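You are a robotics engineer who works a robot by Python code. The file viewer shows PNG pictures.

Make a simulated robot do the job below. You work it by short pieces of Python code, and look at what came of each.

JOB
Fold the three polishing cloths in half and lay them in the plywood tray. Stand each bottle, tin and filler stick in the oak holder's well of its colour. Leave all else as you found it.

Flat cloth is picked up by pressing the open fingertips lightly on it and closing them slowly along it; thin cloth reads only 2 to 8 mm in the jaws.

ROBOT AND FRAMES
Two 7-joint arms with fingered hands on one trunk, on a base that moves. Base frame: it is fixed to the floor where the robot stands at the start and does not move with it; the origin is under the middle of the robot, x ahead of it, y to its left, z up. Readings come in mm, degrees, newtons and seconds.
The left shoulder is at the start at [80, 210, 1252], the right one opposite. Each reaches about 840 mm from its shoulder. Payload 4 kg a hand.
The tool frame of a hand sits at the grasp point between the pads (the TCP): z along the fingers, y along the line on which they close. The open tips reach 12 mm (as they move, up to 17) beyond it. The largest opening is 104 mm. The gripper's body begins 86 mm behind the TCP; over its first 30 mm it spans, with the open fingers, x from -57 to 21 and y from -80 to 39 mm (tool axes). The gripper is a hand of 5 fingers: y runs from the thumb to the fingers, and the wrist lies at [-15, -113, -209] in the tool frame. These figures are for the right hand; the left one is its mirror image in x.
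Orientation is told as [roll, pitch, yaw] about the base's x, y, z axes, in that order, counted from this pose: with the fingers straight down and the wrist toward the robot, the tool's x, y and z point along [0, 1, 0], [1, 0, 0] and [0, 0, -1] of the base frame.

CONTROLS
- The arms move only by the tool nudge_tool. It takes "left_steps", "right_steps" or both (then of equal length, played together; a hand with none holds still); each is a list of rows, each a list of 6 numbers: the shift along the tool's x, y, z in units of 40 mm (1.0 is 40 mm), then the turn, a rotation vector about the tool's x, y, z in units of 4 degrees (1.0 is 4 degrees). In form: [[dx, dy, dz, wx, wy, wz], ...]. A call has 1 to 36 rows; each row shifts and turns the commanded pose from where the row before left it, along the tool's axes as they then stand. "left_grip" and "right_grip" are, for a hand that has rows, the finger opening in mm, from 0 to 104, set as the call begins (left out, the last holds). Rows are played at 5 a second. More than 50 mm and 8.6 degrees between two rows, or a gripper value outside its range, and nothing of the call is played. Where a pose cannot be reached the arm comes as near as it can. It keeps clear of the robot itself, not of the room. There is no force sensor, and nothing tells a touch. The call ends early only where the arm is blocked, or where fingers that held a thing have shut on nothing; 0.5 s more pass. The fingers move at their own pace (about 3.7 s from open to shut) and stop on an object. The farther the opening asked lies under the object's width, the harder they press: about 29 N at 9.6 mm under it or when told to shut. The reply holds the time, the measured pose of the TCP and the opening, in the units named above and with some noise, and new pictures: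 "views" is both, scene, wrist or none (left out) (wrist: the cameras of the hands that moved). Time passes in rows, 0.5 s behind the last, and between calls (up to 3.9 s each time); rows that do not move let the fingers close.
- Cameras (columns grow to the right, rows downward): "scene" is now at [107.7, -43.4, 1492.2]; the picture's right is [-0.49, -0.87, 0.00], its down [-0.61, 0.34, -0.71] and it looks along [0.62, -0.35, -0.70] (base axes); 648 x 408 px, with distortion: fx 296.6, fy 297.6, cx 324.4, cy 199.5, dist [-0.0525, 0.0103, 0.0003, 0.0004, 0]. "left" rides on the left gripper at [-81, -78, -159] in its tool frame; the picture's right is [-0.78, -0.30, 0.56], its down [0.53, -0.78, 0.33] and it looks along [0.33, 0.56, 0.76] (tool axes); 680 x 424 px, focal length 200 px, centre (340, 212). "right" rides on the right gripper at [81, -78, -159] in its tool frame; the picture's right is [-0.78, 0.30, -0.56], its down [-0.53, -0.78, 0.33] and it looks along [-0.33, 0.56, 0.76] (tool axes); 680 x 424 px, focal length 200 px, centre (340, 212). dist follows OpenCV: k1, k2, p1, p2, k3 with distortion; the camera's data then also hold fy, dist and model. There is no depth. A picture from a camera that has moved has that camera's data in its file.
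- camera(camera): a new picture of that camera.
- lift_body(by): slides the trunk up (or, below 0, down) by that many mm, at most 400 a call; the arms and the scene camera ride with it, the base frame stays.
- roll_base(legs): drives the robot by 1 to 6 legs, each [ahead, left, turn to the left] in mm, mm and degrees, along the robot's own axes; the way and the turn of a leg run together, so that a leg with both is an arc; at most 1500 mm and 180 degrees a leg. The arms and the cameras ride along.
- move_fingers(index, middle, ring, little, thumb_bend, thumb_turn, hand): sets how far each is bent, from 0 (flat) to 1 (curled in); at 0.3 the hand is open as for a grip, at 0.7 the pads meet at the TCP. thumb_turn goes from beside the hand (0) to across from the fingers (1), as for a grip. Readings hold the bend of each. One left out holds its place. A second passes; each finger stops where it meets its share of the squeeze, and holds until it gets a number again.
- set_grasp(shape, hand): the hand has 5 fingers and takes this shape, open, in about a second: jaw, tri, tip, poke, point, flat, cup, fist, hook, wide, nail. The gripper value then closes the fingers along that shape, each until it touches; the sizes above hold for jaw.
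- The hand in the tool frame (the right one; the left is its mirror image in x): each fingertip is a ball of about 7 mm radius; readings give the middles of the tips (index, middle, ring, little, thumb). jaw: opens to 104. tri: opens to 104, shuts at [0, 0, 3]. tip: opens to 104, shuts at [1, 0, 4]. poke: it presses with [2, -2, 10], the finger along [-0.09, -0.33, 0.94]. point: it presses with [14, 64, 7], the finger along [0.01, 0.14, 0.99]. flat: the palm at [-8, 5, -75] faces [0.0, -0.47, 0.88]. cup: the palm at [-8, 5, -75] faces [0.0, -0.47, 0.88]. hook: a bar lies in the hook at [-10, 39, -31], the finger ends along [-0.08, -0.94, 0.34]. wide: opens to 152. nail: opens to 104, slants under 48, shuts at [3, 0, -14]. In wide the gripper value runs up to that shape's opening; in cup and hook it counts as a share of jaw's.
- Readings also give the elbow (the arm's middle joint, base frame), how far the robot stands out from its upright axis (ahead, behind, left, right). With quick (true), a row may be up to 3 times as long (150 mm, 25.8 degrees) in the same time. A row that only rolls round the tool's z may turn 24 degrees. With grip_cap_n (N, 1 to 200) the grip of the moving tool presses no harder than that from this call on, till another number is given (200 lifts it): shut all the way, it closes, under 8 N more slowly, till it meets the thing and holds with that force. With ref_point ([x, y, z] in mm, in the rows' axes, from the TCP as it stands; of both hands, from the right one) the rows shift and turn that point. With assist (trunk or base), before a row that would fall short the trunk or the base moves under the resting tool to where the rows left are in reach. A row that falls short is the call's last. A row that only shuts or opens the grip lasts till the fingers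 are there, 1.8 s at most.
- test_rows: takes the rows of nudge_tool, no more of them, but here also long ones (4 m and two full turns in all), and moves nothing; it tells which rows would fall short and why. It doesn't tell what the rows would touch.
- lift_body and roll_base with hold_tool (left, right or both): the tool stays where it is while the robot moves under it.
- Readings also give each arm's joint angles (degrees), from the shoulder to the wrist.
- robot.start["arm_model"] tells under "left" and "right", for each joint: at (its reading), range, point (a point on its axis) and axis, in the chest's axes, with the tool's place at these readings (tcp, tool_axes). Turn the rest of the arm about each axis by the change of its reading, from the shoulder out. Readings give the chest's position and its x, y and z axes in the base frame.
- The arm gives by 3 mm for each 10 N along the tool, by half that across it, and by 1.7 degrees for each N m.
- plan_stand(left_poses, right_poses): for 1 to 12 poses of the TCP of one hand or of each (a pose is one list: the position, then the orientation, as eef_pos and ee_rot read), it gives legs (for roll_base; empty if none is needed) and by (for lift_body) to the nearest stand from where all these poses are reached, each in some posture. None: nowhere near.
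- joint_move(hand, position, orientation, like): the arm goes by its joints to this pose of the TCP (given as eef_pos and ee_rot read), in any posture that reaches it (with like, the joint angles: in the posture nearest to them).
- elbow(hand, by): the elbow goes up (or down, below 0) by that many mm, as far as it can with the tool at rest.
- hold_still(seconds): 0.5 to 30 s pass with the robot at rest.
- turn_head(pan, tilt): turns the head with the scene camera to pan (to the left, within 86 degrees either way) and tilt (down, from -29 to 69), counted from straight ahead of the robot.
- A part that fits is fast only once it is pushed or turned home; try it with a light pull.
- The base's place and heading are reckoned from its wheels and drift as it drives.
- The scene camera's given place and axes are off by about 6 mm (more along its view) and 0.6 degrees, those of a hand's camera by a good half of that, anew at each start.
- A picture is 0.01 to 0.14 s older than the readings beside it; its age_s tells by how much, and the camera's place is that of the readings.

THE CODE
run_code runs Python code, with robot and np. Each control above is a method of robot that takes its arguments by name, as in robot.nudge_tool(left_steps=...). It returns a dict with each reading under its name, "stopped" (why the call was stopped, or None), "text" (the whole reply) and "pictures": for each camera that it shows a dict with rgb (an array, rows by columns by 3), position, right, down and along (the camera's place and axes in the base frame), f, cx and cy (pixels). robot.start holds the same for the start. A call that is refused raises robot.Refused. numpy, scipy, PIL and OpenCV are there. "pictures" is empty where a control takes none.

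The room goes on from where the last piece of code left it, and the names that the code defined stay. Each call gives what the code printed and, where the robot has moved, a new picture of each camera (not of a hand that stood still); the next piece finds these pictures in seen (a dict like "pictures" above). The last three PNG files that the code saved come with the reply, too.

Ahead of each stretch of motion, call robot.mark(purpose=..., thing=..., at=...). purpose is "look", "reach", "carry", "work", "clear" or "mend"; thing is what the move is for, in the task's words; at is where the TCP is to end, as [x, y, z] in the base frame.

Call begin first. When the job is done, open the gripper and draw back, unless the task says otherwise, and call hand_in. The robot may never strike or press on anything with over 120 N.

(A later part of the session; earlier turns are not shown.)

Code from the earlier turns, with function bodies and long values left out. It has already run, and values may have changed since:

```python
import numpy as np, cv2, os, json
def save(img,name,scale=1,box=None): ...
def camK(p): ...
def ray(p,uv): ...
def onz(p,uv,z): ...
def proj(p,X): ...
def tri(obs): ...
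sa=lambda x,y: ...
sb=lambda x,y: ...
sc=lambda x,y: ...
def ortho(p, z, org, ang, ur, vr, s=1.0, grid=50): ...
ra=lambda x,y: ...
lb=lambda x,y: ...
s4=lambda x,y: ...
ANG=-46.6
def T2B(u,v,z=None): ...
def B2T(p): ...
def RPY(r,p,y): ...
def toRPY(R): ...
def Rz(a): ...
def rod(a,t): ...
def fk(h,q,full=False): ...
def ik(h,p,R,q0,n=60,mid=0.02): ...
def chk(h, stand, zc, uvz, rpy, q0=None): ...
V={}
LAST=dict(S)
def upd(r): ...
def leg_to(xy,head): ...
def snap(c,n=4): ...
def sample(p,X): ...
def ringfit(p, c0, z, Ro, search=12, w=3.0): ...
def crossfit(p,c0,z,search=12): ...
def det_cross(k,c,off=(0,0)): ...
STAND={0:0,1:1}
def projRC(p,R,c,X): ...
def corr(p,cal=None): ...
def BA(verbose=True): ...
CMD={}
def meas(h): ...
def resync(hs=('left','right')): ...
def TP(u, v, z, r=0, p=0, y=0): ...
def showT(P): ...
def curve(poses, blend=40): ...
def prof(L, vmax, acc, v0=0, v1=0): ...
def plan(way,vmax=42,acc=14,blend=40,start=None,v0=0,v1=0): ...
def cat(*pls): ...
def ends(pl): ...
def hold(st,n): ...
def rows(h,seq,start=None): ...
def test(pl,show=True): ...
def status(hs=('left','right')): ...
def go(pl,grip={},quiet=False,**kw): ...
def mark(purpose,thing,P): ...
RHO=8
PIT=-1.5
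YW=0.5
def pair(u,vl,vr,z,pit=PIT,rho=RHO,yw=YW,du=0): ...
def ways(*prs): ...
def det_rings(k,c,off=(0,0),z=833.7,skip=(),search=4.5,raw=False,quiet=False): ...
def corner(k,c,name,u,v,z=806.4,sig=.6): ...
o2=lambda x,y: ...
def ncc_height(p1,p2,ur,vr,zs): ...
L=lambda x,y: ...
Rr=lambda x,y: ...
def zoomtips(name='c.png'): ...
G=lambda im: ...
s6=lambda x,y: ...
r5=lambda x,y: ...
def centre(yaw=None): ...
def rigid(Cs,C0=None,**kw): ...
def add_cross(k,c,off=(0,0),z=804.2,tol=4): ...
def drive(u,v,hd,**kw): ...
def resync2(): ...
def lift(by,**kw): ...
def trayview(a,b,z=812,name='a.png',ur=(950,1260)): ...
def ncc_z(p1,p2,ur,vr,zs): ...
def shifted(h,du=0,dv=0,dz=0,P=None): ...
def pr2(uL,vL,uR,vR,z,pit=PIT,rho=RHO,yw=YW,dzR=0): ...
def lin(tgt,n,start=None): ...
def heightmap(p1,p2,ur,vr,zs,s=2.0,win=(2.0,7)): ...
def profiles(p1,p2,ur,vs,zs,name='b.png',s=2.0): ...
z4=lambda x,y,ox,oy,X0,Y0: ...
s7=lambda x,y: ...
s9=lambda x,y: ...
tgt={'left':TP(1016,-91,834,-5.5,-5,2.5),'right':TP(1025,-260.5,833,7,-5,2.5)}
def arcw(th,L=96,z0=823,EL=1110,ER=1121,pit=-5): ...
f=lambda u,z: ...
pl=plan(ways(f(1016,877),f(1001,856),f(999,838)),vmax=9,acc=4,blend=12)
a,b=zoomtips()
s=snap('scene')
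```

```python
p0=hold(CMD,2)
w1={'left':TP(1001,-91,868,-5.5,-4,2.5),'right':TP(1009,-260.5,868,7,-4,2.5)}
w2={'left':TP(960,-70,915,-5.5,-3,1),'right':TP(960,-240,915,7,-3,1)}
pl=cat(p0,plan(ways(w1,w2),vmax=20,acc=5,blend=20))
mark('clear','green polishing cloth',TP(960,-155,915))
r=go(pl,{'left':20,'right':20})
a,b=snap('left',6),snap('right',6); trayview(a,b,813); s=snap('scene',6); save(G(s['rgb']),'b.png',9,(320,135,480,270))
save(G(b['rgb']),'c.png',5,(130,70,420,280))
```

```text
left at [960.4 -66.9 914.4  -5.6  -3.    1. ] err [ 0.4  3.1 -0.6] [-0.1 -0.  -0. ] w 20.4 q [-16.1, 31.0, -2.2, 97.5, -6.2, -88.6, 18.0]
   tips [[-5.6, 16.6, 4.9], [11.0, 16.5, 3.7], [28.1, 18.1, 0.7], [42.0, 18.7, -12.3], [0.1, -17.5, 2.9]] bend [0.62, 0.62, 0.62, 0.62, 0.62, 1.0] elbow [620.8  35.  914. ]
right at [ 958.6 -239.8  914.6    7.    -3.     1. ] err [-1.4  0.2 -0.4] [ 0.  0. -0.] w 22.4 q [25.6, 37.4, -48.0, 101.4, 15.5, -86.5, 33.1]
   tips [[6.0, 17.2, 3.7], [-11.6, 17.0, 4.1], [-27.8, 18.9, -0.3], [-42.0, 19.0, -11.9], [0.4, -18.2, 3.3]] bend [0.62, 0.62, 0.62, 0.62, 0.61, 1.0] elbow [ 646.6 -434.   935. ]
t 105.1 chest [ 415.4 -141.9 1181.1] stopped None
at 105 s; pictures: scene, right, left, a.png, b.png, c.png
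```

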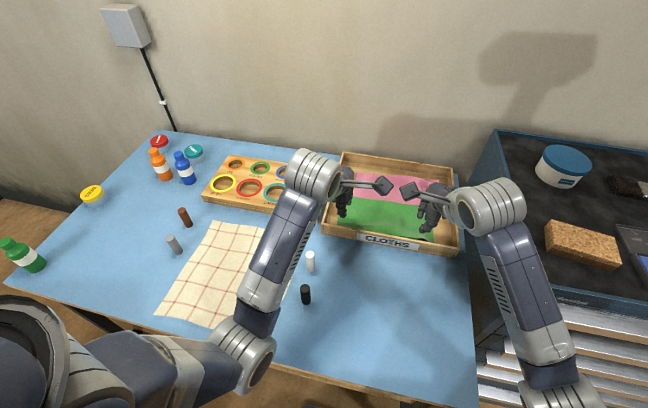

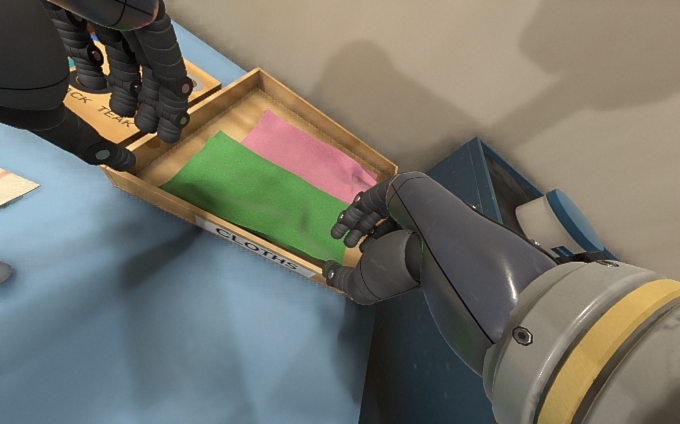

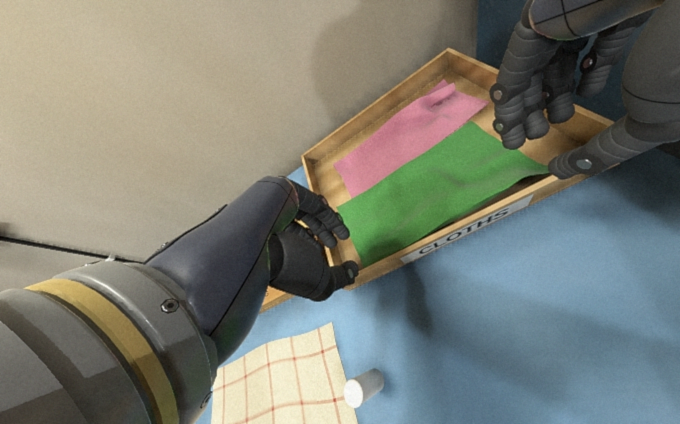

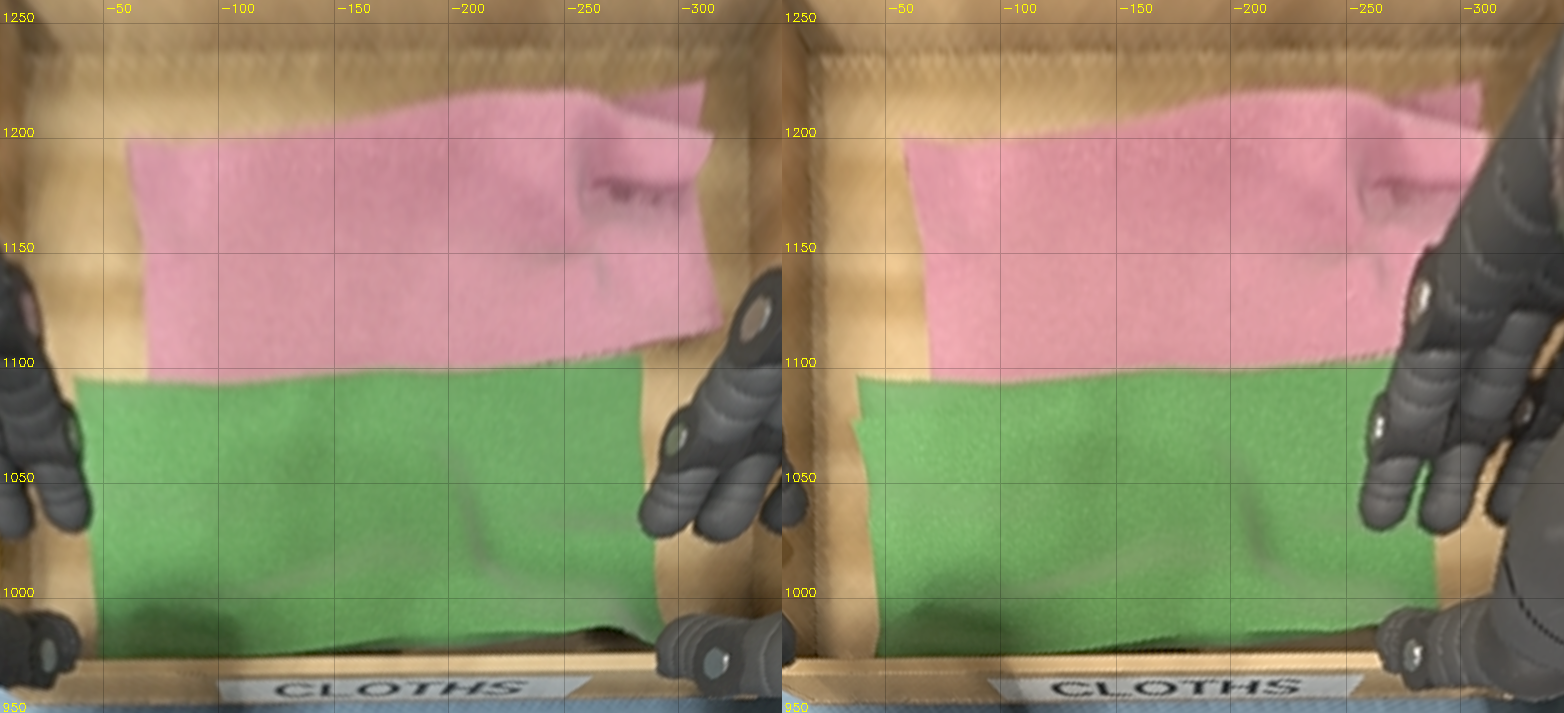

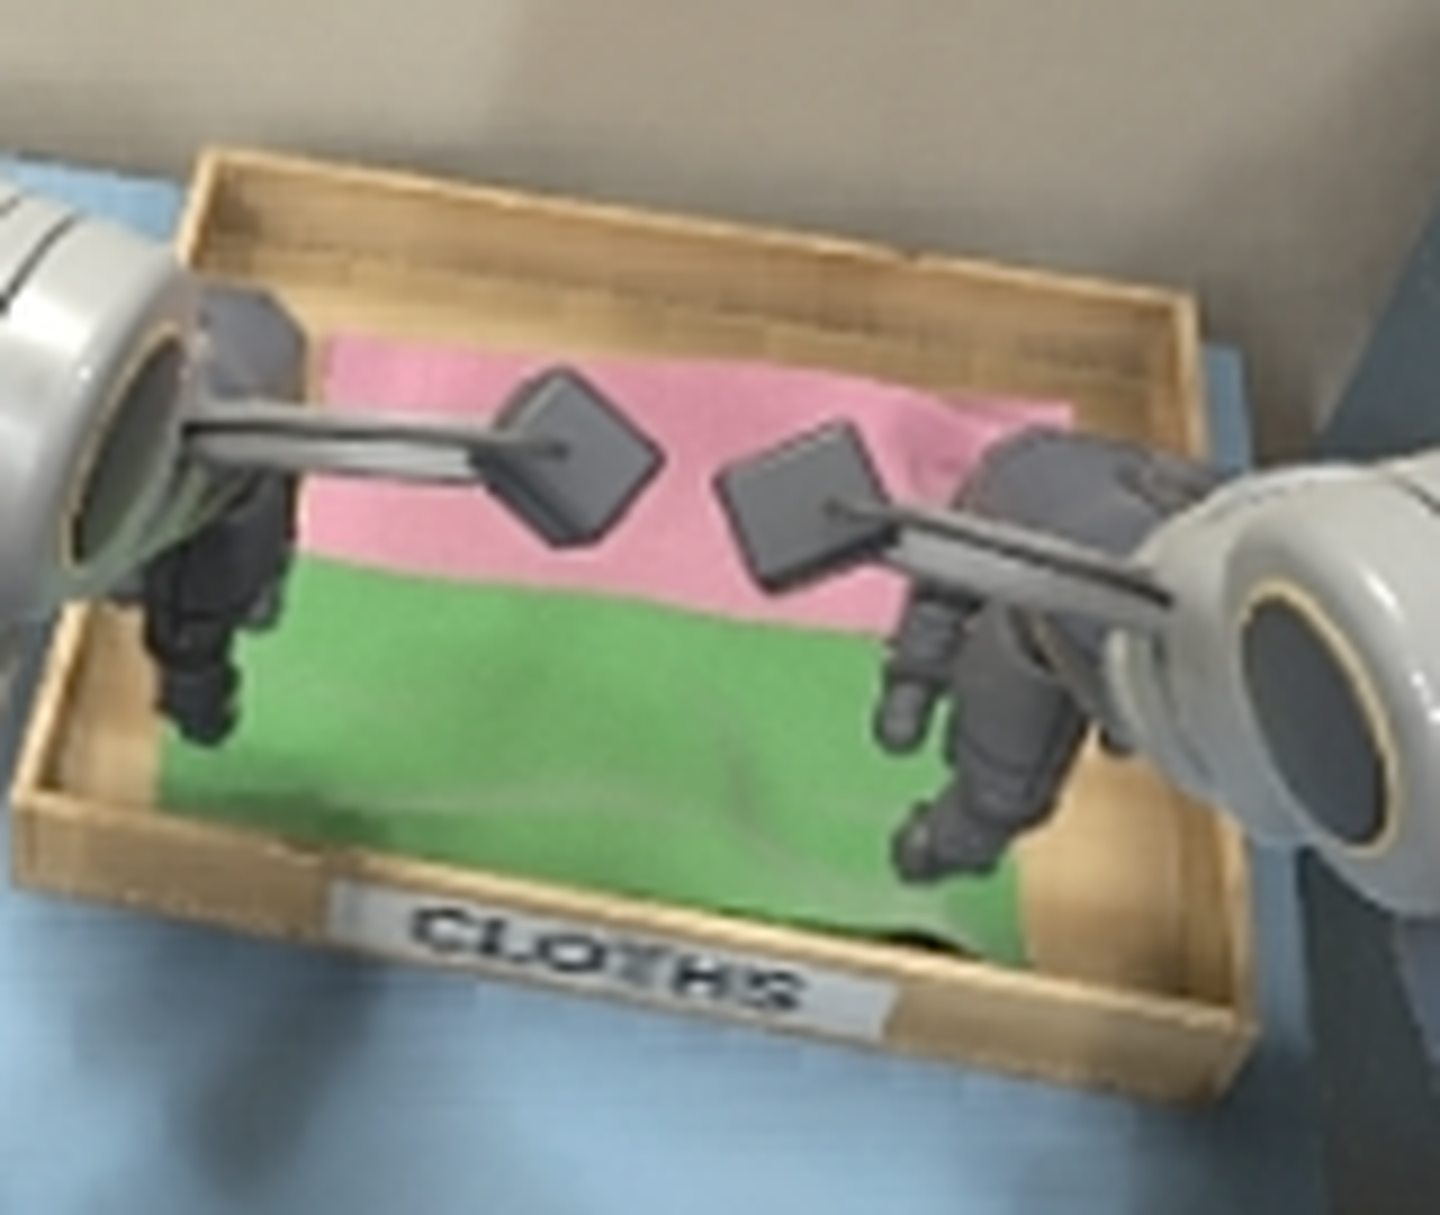

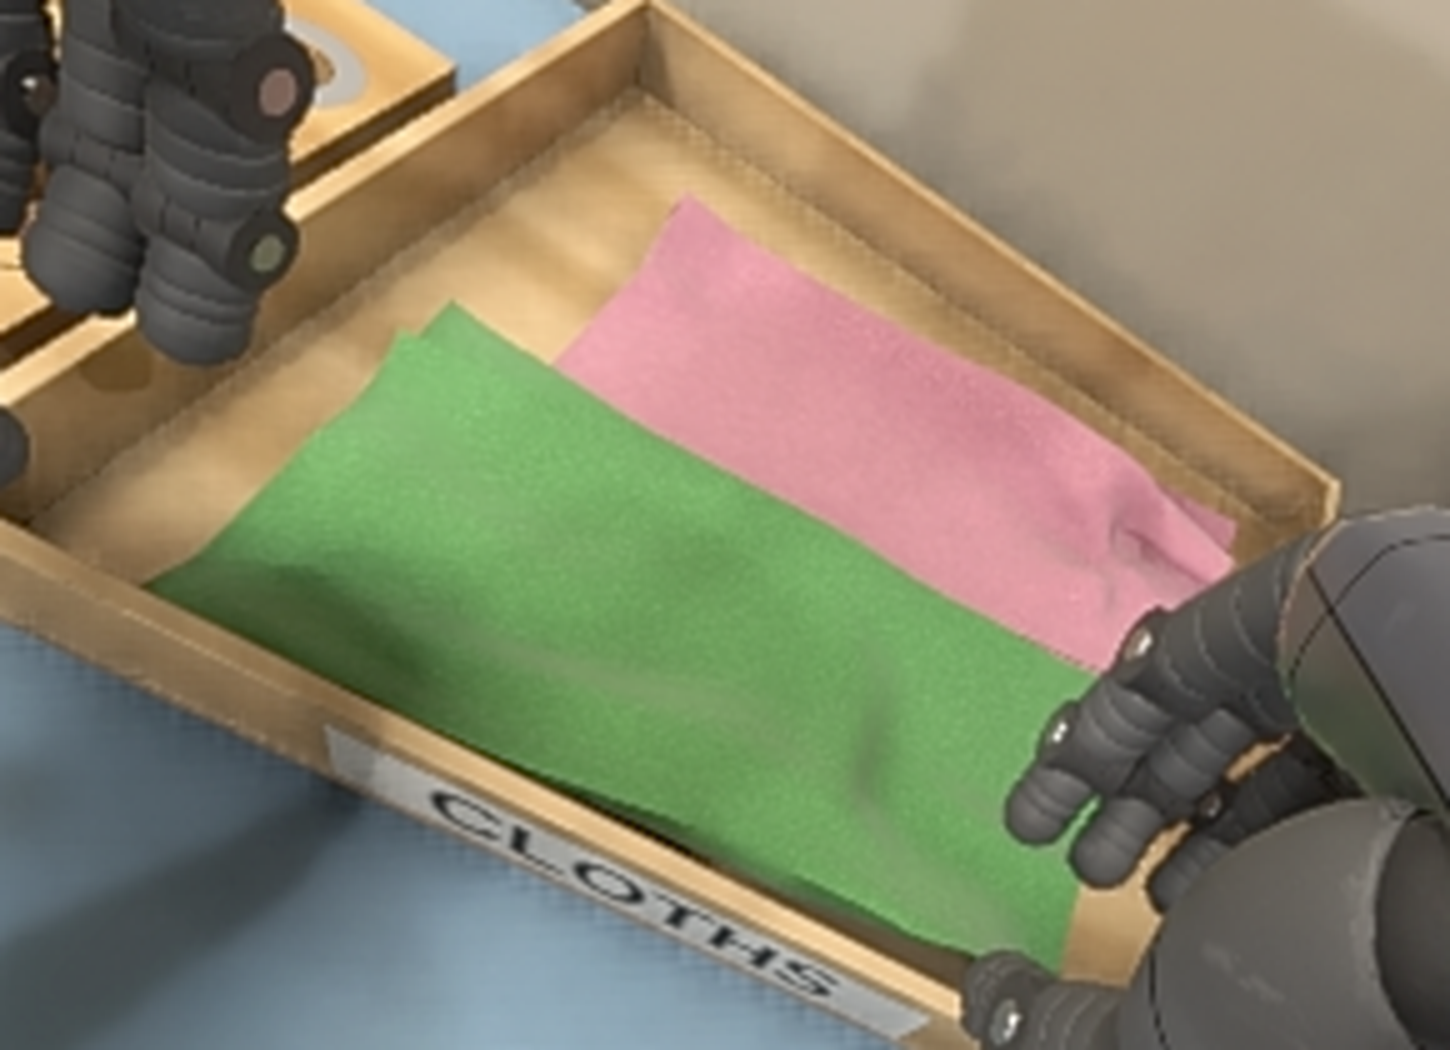

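```python
status()
p=snap('scene',4)
save(p['rgb'],'a.png',2)
```

```text
left at [960.4 -66.9 914.4  -5.6  -3.    1. ] err [ 0.4  3.1 -0.6] [-0.1 -0.  -0. ] w 20.4 q [-16.1, 31.0, -2.2, 97.5, -6.2, -88.6, 18.0]
   tips [[-5.6, 16.6, 4.9], [11.0, 16.5, 3.7], [28.1, 18.1, 0.7], [42.0, 18.7, -12.3], [0.1, -17.5, 2.9]] bend [0.62, 0.62, 0.62, 0.62, 0.62, 1.0] elbow [620.8  35.  914. ]
right at [ 958.6 -239.8  914.6    7.    -3.     1. ] err [-1.4  0.2 -0.4] [ 0.  0. -0.] w 22.4 q [25.6, 37.4, -48.0, 101.4, 15.5, -86.5, 33.1]
   tips [[6.0, 17.2, 3.7], [-11.6, 17.0, 4.1], [-27.8, 18.9, -0.3], [-42.0, 19.0, -11.9], [0.4, -18.2, 3.3]] bend [0.62, 0.62, 0.62, 0.62, 0.61, 1.0] elbow [ 646.6 -434.   935. ]
t 105.1 chest [ 415.4 -141.9 1181.1] stopped None
at 105 s; pictures: a.png
```

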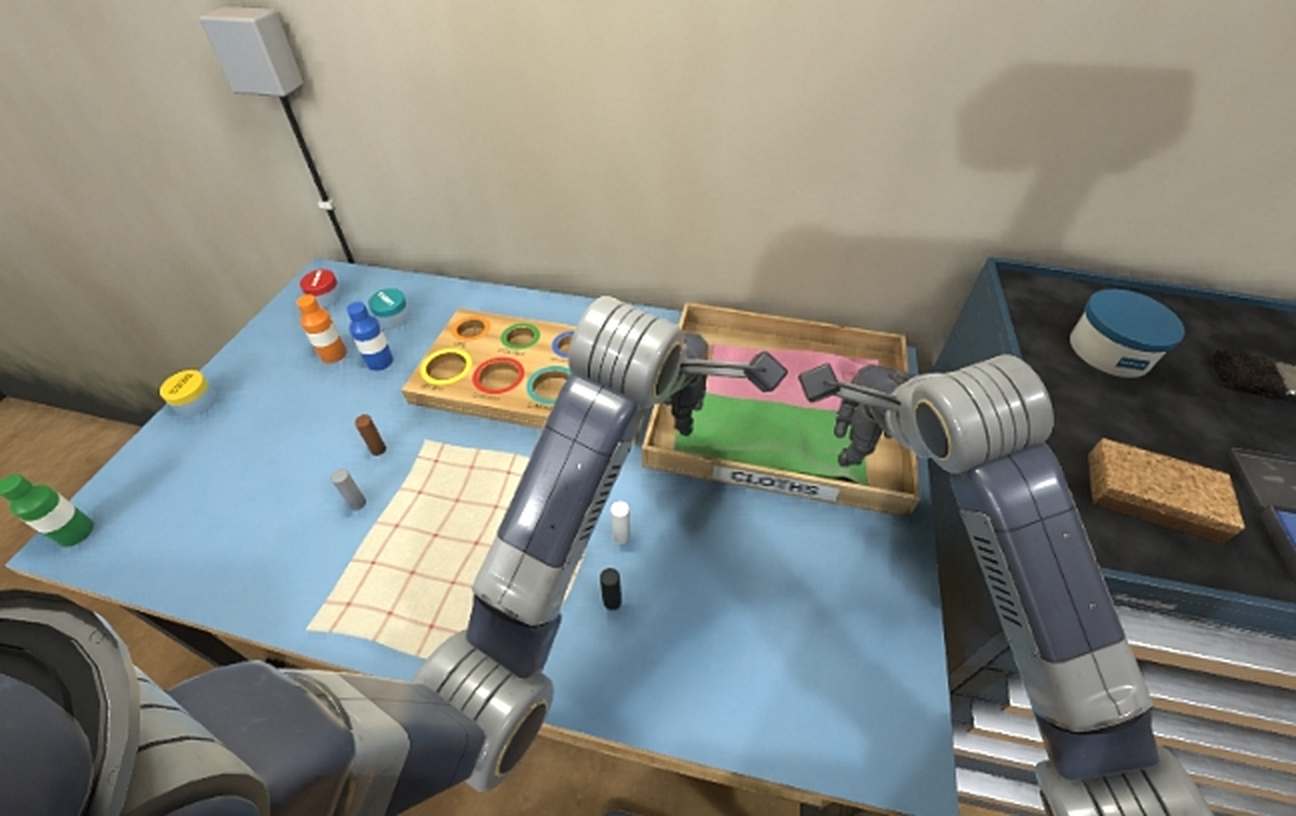

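```python
print([(k,list(V[k].keys()),STAND[k] if k in STAND else None) for k in (V if isinstance(V,dict) else range(len(V)))] if isinstance(STAND,dict) else (len(V),STAND))
pc=corr(p)
im=ortho(pc,803,(0,0),ANG,(620,980),(-80,380),2,50)
save(im,'a.png')
im=ortho(corr(V[1]['scene']),803,(0,0),ANG,(620,980),(-80,380),2,50)
save(im,'b.png')
```

```text
[(0, ['scene', 'left', 'right'], 0), (1, ['scene', 'left', 'right'], 1), (2, ['scene', 'left', 'right'], 1), (3, ['left', 'right'], 1), (4, ['left', 'right'], None), (5, ['left', 'right', 'scene'], None), (6, ['left', 'right'], None), (7, ['left', 'right', 'scene'], 1), (8, ['left', 'right', 'scene'], 2), (9, ['left', 'right'], None)]
at 105 s; pictures: a.png, b.png
```

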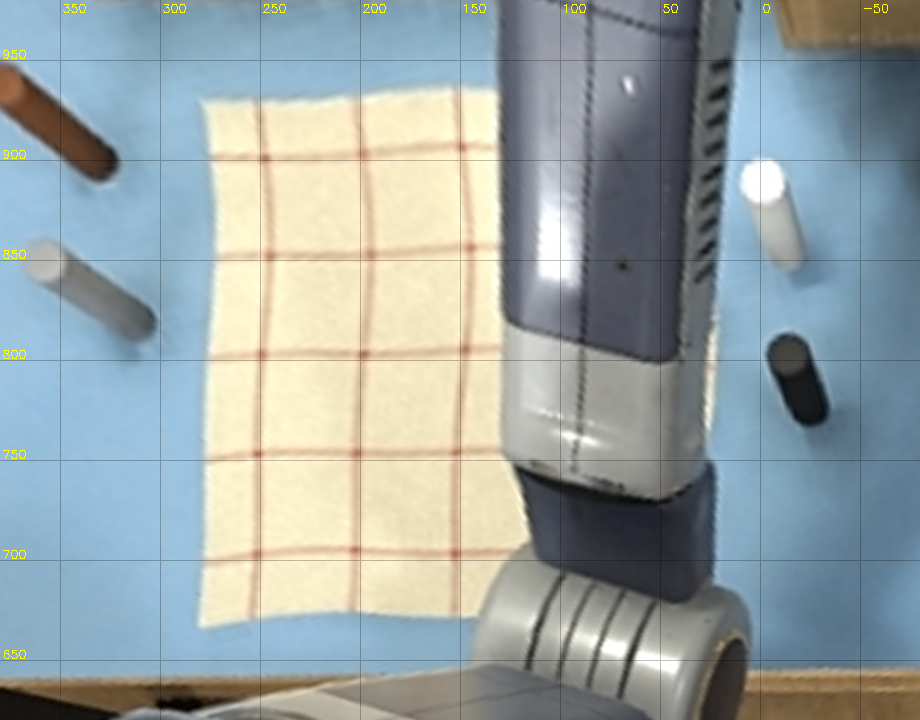

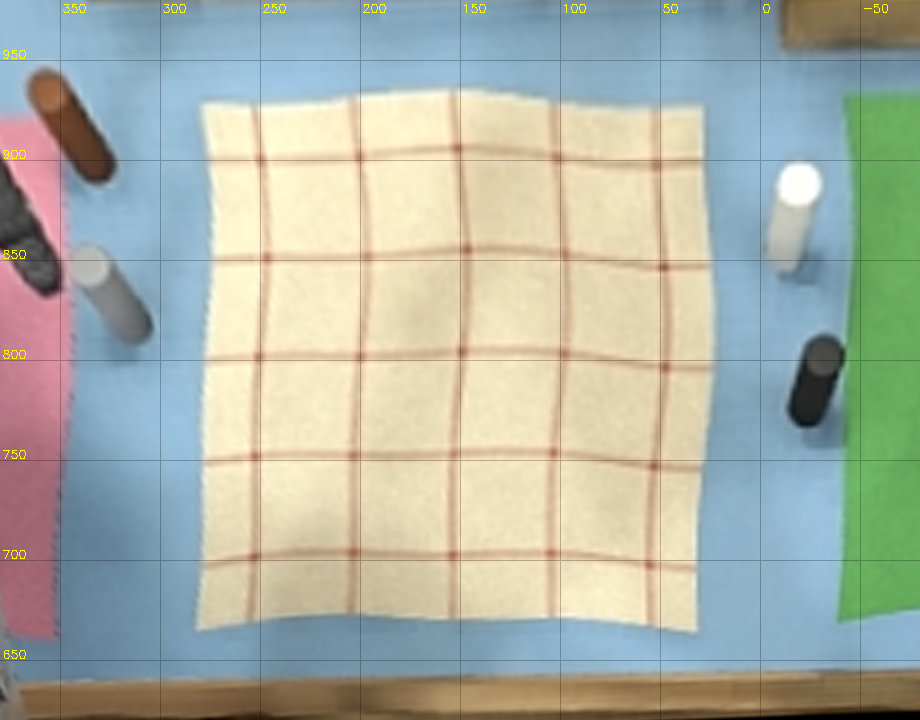

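```python
print(PIT,RHO,YW)
up=pr2(802,230,800,68,900,pit=-3.2,rho=8,yw=0)
dn=pr2(802,230,800,68,822,pit=-3.2,rho=8,yw=0)
pl=plan(ways(up,dn),blend=45)
test(pl)
for h,uvz,r in(('left',(802,230,812),-8),('right',(800,68,812),8),('left',(802,230,990),-8),('right',(800,68,990),8)):
    print(h,chk(h,(413,-143,1),1181,uvz,(r,-3,0),LAST[h+'_joint angles']))
print(robot.start['arm_model']['right'])
print(LAST['text'])
```

```text
-1.5 8 0.5
13 rows: every row is in reach
left (array([ 23.5,   5.9,  24.1, 106.4,  31.4, -88.5, -40.7]), np.float64(0.0), np.float64(0.0), array([502.7,  67.2, 880.7]))
right (array([-31.9,  38.7, -51.7,  75.5,  -8.7, -87.5,  83.2]), np.float64(0.0), np.float64(0.0), array([ 652.8, -267.1,  939.8]))
left (array([  81.2,   41.8,  -42.6,  116.9,   58.2, -101.5,   -0.1]), np.float64(0.0), np.float64(0.0), array([499.7, 258.3, 947.3]))
right (array([ -29.7,   63.5,  -54.8,   84.8,   12.3, -110. ,   82. ]), np.float64(0.0), np.float64(0.0), array([ 729.3, -230.1, 1037.4]))
{'at': [100.02, 13.67, -41.03, 127.14, 42.34, -108.54, -33.73], 'range': [[-107.0, 107.0], [-66.0, 124.0], [-147.0, 147.0], [2.0, 147.0], [-164.0, 164.0], [-115.0, 115.0], [-172.0, 172.0]], 'point': [[77.7, -208.7, 70.4], [77.8, -208.8, 0.4], [74.3, -229.8, -87.0], [55.6, -262.1, -294.6], [92.0, -298.7, -211.2], [181.1, -405.9, -62.3], [223.4, -405.9, -118.1]], 'axis': [[0.0017, -0.001, -1.0], [-0.9847, 0.1741, -0.0019], [-0.0394, -0.2336, -0.9715], [-0.8541, -0.4967, 0.1541], [0.4372, -0.5253, 0.73], [-0.4417, -0.8325, -0.3345], [0.6038, 0.0, -0.7971]], 'slides': [False, False, False, False, False, False, False], 'tcp': [295.1, -391.0, -271.3], 'tool_axes': [[-0.0011, 1.0, -0.0008], [1.0, 0.0011, 0.0025], [0.0025, -0.0008, -1.0]]}
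t: 0.0
left_eef_pos: [497.8, 1.7, 985.5]
left_ee_rot: [0.1, 0.0, 0.0]
left_grip_width: 103.7
left_shape: jaw
left_bend: [0.3, 0.3, 0.3, 0.3, 0.3, 0.97]
left_fingertips: [[-6.1, 57.8, 2.3], [10.2, 59.4, 4.0], [27.8, 60.4, -0.2], [43.4, 56.8, -19.5], [-0.2, -59.0, 2.0]]
left_joint angles: [-27.9, 32.2, -6.0, 98.2, -16.6, -98.0, 26.7]
left_elbow: [207.0, 145.0, 987.0]
right_eef_pos: [298.5, -392.9, 978.3]
right_ee_rot: [0.1, 0.1, 0.1]
right_grip_width: 103.7
right_shape: jaw
right_bend: [0.3, 0.3, 0.3, 0.3, 0.3, 0.97]
right_fingertips: [[5.7, 57.7, 2.5], [-11.2, 59.2, 4.1], [-27.7, 59.1, -0.3], [-43.6, 56.5, -19.3], [0.1, -59.3, 2.3]]
right_joint angles: [100.0, 13.7, -41.0, 127.1, 42.3, -108.5, -33.7]
right_elbow: [57.0, -263.0, 957.0]
trunk travel left (down, up): [-627.0, 213.0]
robot x, y, heading: [3.8, 1.1, -0.1]
stands out: [570.0, 270.0, 300.0, 460.0]
chest position: [2.2, -1.2, 1251.5]
chest axes: [[1.0, 0.0, -0.0017], [0.0, 1.0, 0.001], [0.0017, -0.001, 1.0]]
head pan, tilt: [-29.1, 44.3]
at 105 s; pictures: scene
```

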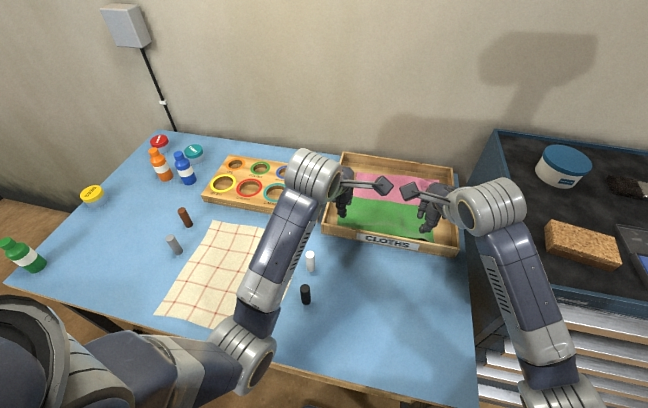

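```python
K=dict(pit=-3.2,rho=8,yw=0)
seq=ways(pr2(880,80,880,-85,915,**K),pr2(802,230,800,68,900,**K),pr2(802,230,800,68,812,**K),pr2(802,230,800,68,900,**K),pr2(802,230,800,68,1000,**K),pr2(900,70,900,-92,1005,**K),pr2(1040,-92,1040,-254,1000,**K),pr2(1050,-92,1050,-254,930,**K),pr2(1165,-92,1165,-254,835,**K))
test(seq)
```

```text
9 rows: every row is in reach
at 105 s; pictures: scene
```

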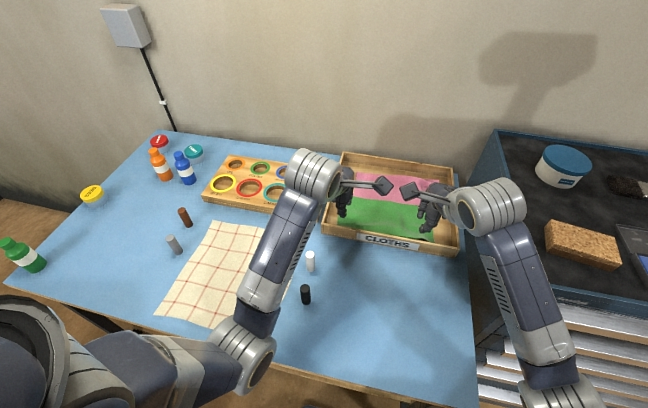

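```python
status()
K=dict(pit=-3.2,rho=8,yw=0)
up=pr2(802,227.5,801,67,915,**K); dn=pr2(802,227.5,801,67,821,**K)
pl=plan(ways(up,dn),blend=45)
if test(pl):
    mark('reach','checked polishing cloth',dn['left'])
    go(pl,{'left':28,'right':28})
    a,b=zoomtips()
    x=ortho(corr(a),803,(0,0),ANG,(650,950),(10,300),2.5,50);y=ortho(corr(b),803,(0,0),ANG,(650,950),(10,300),2.5,50)
    save(G(np.hstack([x,y])),'a.png')
```

```text
left at [960.4 -66.9 914.4  -5.6  -3.    1. ] err [ 0.4  3.1 -0.6] [-0.1 -0.  -0. ] w 20.4 q [-16.1, 31.0, -2.2, 97.5, -6.2, -88.6, 18.0]
   tips [[-5.6, 16.6, 4.9], [11.0, 16.5, 3.7], [28.1, 18.1, 0.7], [42.0, 18.7, -12.3], [0.1, -17.5, 2.9]] bend [0.62, 0.62, 0.62, 0.62, 0.62, 1.0] elbow [620.8  35.  914. ]
right at [ 958.6 -239.8  914.6    7.    -3.     1. ] err [-1.4  0.2 -0.4] [ 0.  0. -0.] w 22.4 q [25.6, 37.4, -48.0, 101.4, 15.5, -86.5, 33.1]
   tips [[6.0, 17.2, 3.7], [-11.6, 17.0, 4.1], [-27.8, 18.9, -0.3], [-42.0, 19.0, -11.9], [0.4, -18.2, 3.3]] bend [0.62, 0.62, 0.62, 0.62, 0.61, 1.0] elbow [ 646.6 -434.   935. ]
t 105.1 chest [ 415.4 -141.9 1181.1] stopped None
13 rows: every row is in reach
left at [803.9 230.6 820.   -8.2  -3.2   0.1] err [ 1.9  3.1 -1. ] [-0.2 -0.   0.1] w 27.5 q [23.1, 6.5, 24.6, 107.8, 31.6, -90.0, -39.9]
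   tips [[-6.8, 21.4, 3.9], [11.1, 21.3, 4.6], [28.0, 21.9, 1.2], [42.2, 22.5, -12.3], [0.3, -22.0, 2.9]] bend [0.59, 0.59, 0.59, 0.6, 0.6, 1.0] elbow [506.   69.3 881. ]
right at [800.8  66.4 819.2   7.7  -3.1  -0.2] err [-0.2 -0.6 -1.8] [-0.3  0.1 -0.2] w 29.9 q [-29.1, 41.1, -57.0, 77.3, -5.6, -89.8, 85.4]
   tips [[5.3, 20.6, 4.4], [-11.5, 21.5, 4.4], [-27.6, 21.9, -0.3], [-42.1, 22.7, -12.3], [-0.6, -21.8, 2.9]] bend [0.59, 0.59, 0.59, 0.59, 0.59, 1.0] elbow [ 667.5 -269.3  947. ]
t 108.8 chest [ 414.7 -140.2 1180.7] stopped None
at 109 s; pictures: scene, right, left, c.png, a.png
```

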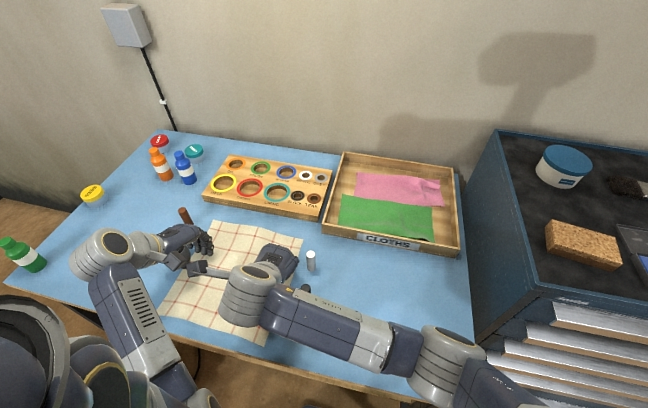

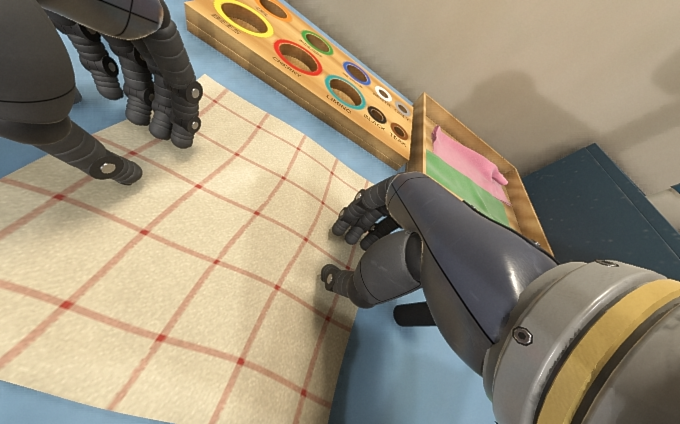

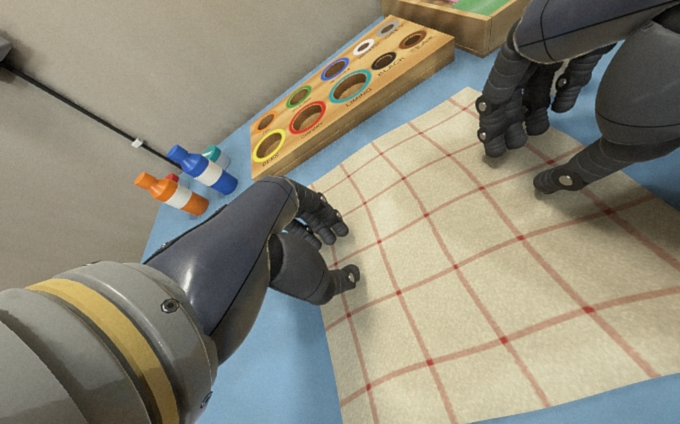

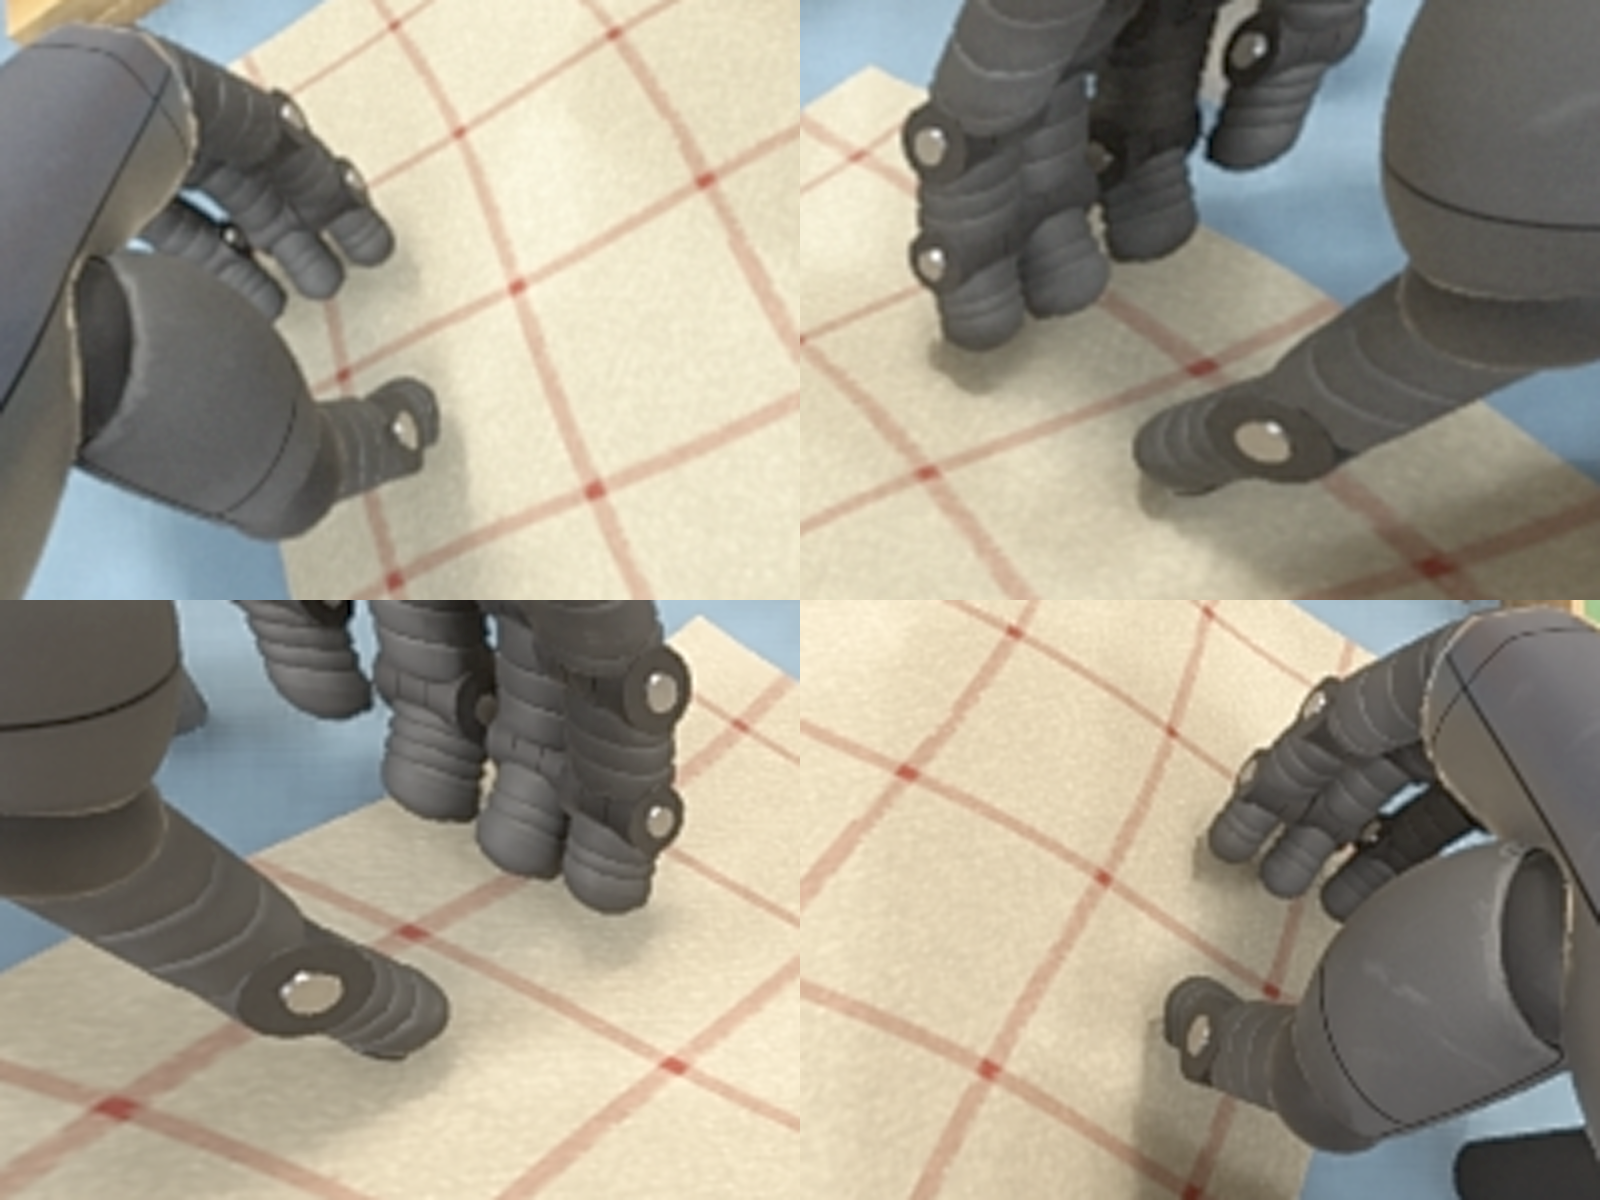

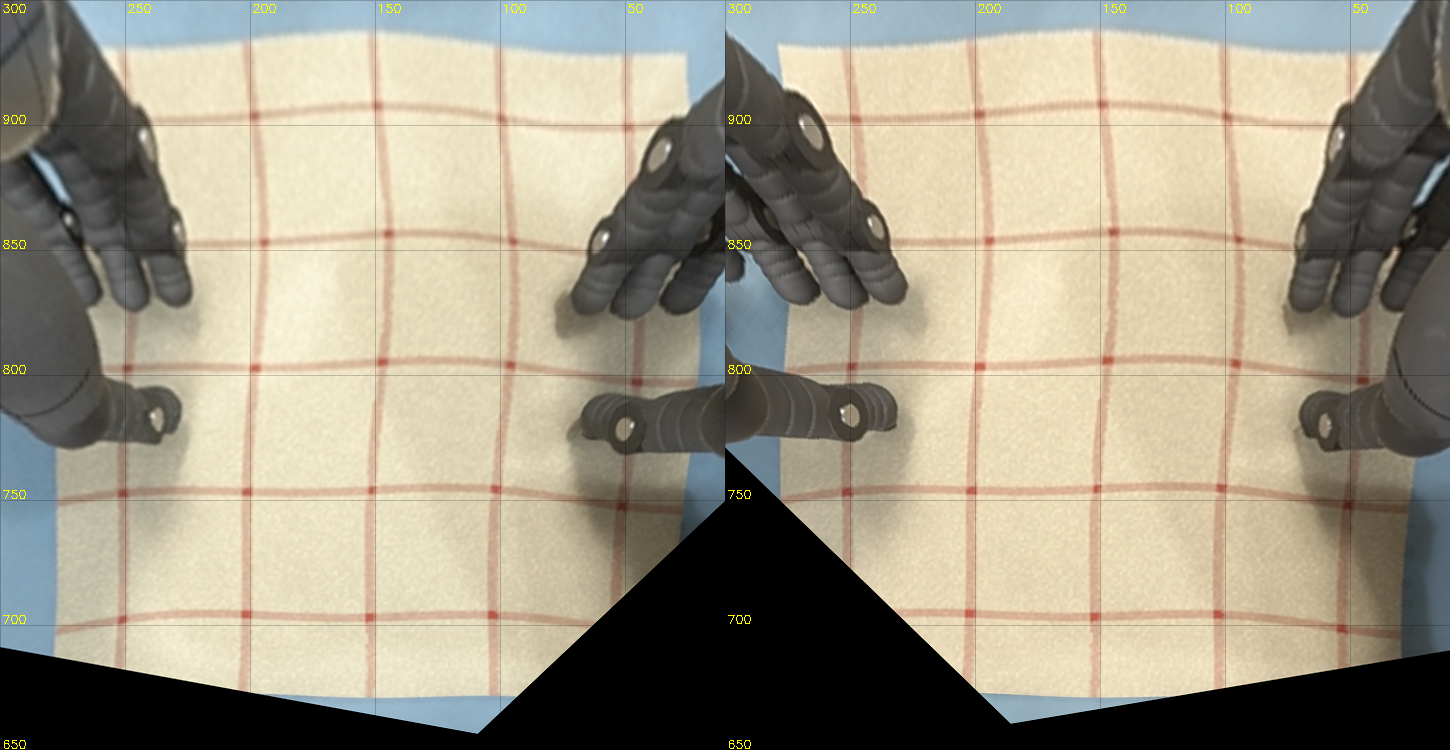

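```python
dn=pr2(801.2,227.5,800,67,811.9,dzR=0.7,**K)
mark('reach','checked polishing cloth',dn['left'])
go(lin(dn,3))
go(hold(dn,7),{'left':1,'right':1})
for h in('left','right'):
    T=np.array(LAST[h+'_fingertips']); print(h,np.linalg.norm(T[:3]-T[4],axis=1))
a,b=zoomtips()
```

```text
left at [802.8 230.1 813.6  -8.1  -3.2   0.1] err [1.6 2.6 1.7] [-0.1 -0.   0.1] w 27.9 q [23.0, 5.7, 24.6, 107.0, 31.8, -88.6, -40.4]
   tips [[-6.8, 21.4, 3.9], [11.1, 21.3, 4.6], [28.0, 21.9, 1.2], [42.2, 22.5, -12.3], [0.3, -22.0, 2.9]] bend [0.59, 0.59, 0.59, 0.6, 0.59, 1.0] elbow [502.5  67.1 881. ]
right at [799.4  66.7 813.    7.8  -3.1  -0.1] err [-0.6 -0.3  0.4] [-0.2  0.1 -0.1] w 30.3 q [-29.2, 40.5, -57.1, 76.6, -6.0, -88.8, 85.8]
   tips [[5.3, 20.6, 4.4], [-11.5, 21.5, 4.4], [-27.6, 21.9, -0.3], [-42.1, 22.7, -12.3], [0.8, -22.0, 3.1]] bend [0.59, 0.59, 0.59, 0.59, 0.58, 1.0] elbow [ 666.1 -270.7  946. ]
t 109.9 chest [ 413.6 -140.7 1180.9] stopped None
STOPPED t: 111.7
left_eef_pos: [720.9, -426.6, 814.2]
left_ee_rot: [-8.0, -3.4, -46.6]
left_grip_width: 5.1
left_shape: jaw
left_bend: [0.71, 0.71, 0.72, 0.72, 0.64, 1.0]
left_fingertips: [[-5.7, 0.7, 2.8], [11.9, 4.2, 2.4], [28.1, -0.5, 1.1], [42.8, 1.5, -11.6], [0.0, -13.9, 2.0]]
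left_joint angles: [22.9, 5.9, 24.5, 107.1, 31.8, -88.5, -40.4]
left_elbow: [395.0, -319.0, 880.0]
right_eef_pos: [599.9, -536.1, 814.2]
right_ee_rot: [7.6, -3.4, -46.7]
right_grip_width: 0.0
right_shape: jaw
right_bend: [0.68, 0.71, 0.72, 0.72, 0.7, 1.0]
right_fingertips: [[4.5, 4.7, 5.6], [-11.2, 3.4, 4.0], [-27.1, -1.2, -0.2], [-43.3, 1.0, -13.4], [-2.4, -0.1, 3.8]]
right_joint angles: [-29.3, 40.8, -57.1, 76.6, -6.1, -89.0, 85.7]
right_elbow: [263.0, -670.0, 946.0]
left joints allow a turn about the tool's z of: [180.0, -110.0]
right joints allow a turn about the tool's z of: [100.0, -190.0]
trunk travel left (down, up): [-556.0, 284.0]
robot x, y, heading: [180.1, -398.4, -45.2]
stands out: [440.0, 270.0, 460.0, 300.0]
chest position: [183.3, -397.4, 1180.5]
chest axes: [[0.7015, -0.7126, -0.0019], [0.7126, 0.7016, -0.0014], [0.0024, -0.0004, 1.0]]
head pan, tilt: [12.0, 48.0]
stopped in row 1 (right hand): the held thing left the tool; the commanded pose is now the measured one
left at [805.3 230.7 814.2  -8.   -3.4   0. ] err [4.1 3.2 2.3] [-0.  -0.2  0. ] w 5.1 q [22.9, 5.9, 24.5, 107.1, 31.8, -88.5, -40.4]
   tips [[-5.7, 0.7, 2.8], [11.9, 4.2, 2.4], [28.1, -0.5, 1.1], [42.8, 1.5, -11.6], [0.0, -13.9, 2.0]] bend [0.71, 0.71, 0.72, 0.72, 0.64, 1.0] elbow [503.2  67.8 880. ]
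right at [801.7  67.5 814.2   7.6  -3.4  -0.1] err [1.7 0.5 1.6] [-0.4 -0.2 -0.1] w 0.0 q [-29.3, 40.8, -57.1, 76.6, -6.1, -89.0, 85.7]
   tips [[4.5, 4.7, 5.6], [-11.2, 3.4, 4.0], [-27.1, -1.2, -0.2], [-43.3, 1.0, -13.4], [-2.4, -0.1, 3.8]] bend [0.68, 0.71, 0.72, 0.72, 0.7, 1.0] elbow [ 667.5 -269.3  946. ]
t 111.7 chest [ 414.7 -139.9 1180.5] stopped stopped in row 1 (right hand): the held thing left the tool; the commanded pose is now the measured one
left [15.7 21.7 31.1]
right [ 8.6  9.5 25. ]
at 112 s; pictures: scene, right, left, c.png
```

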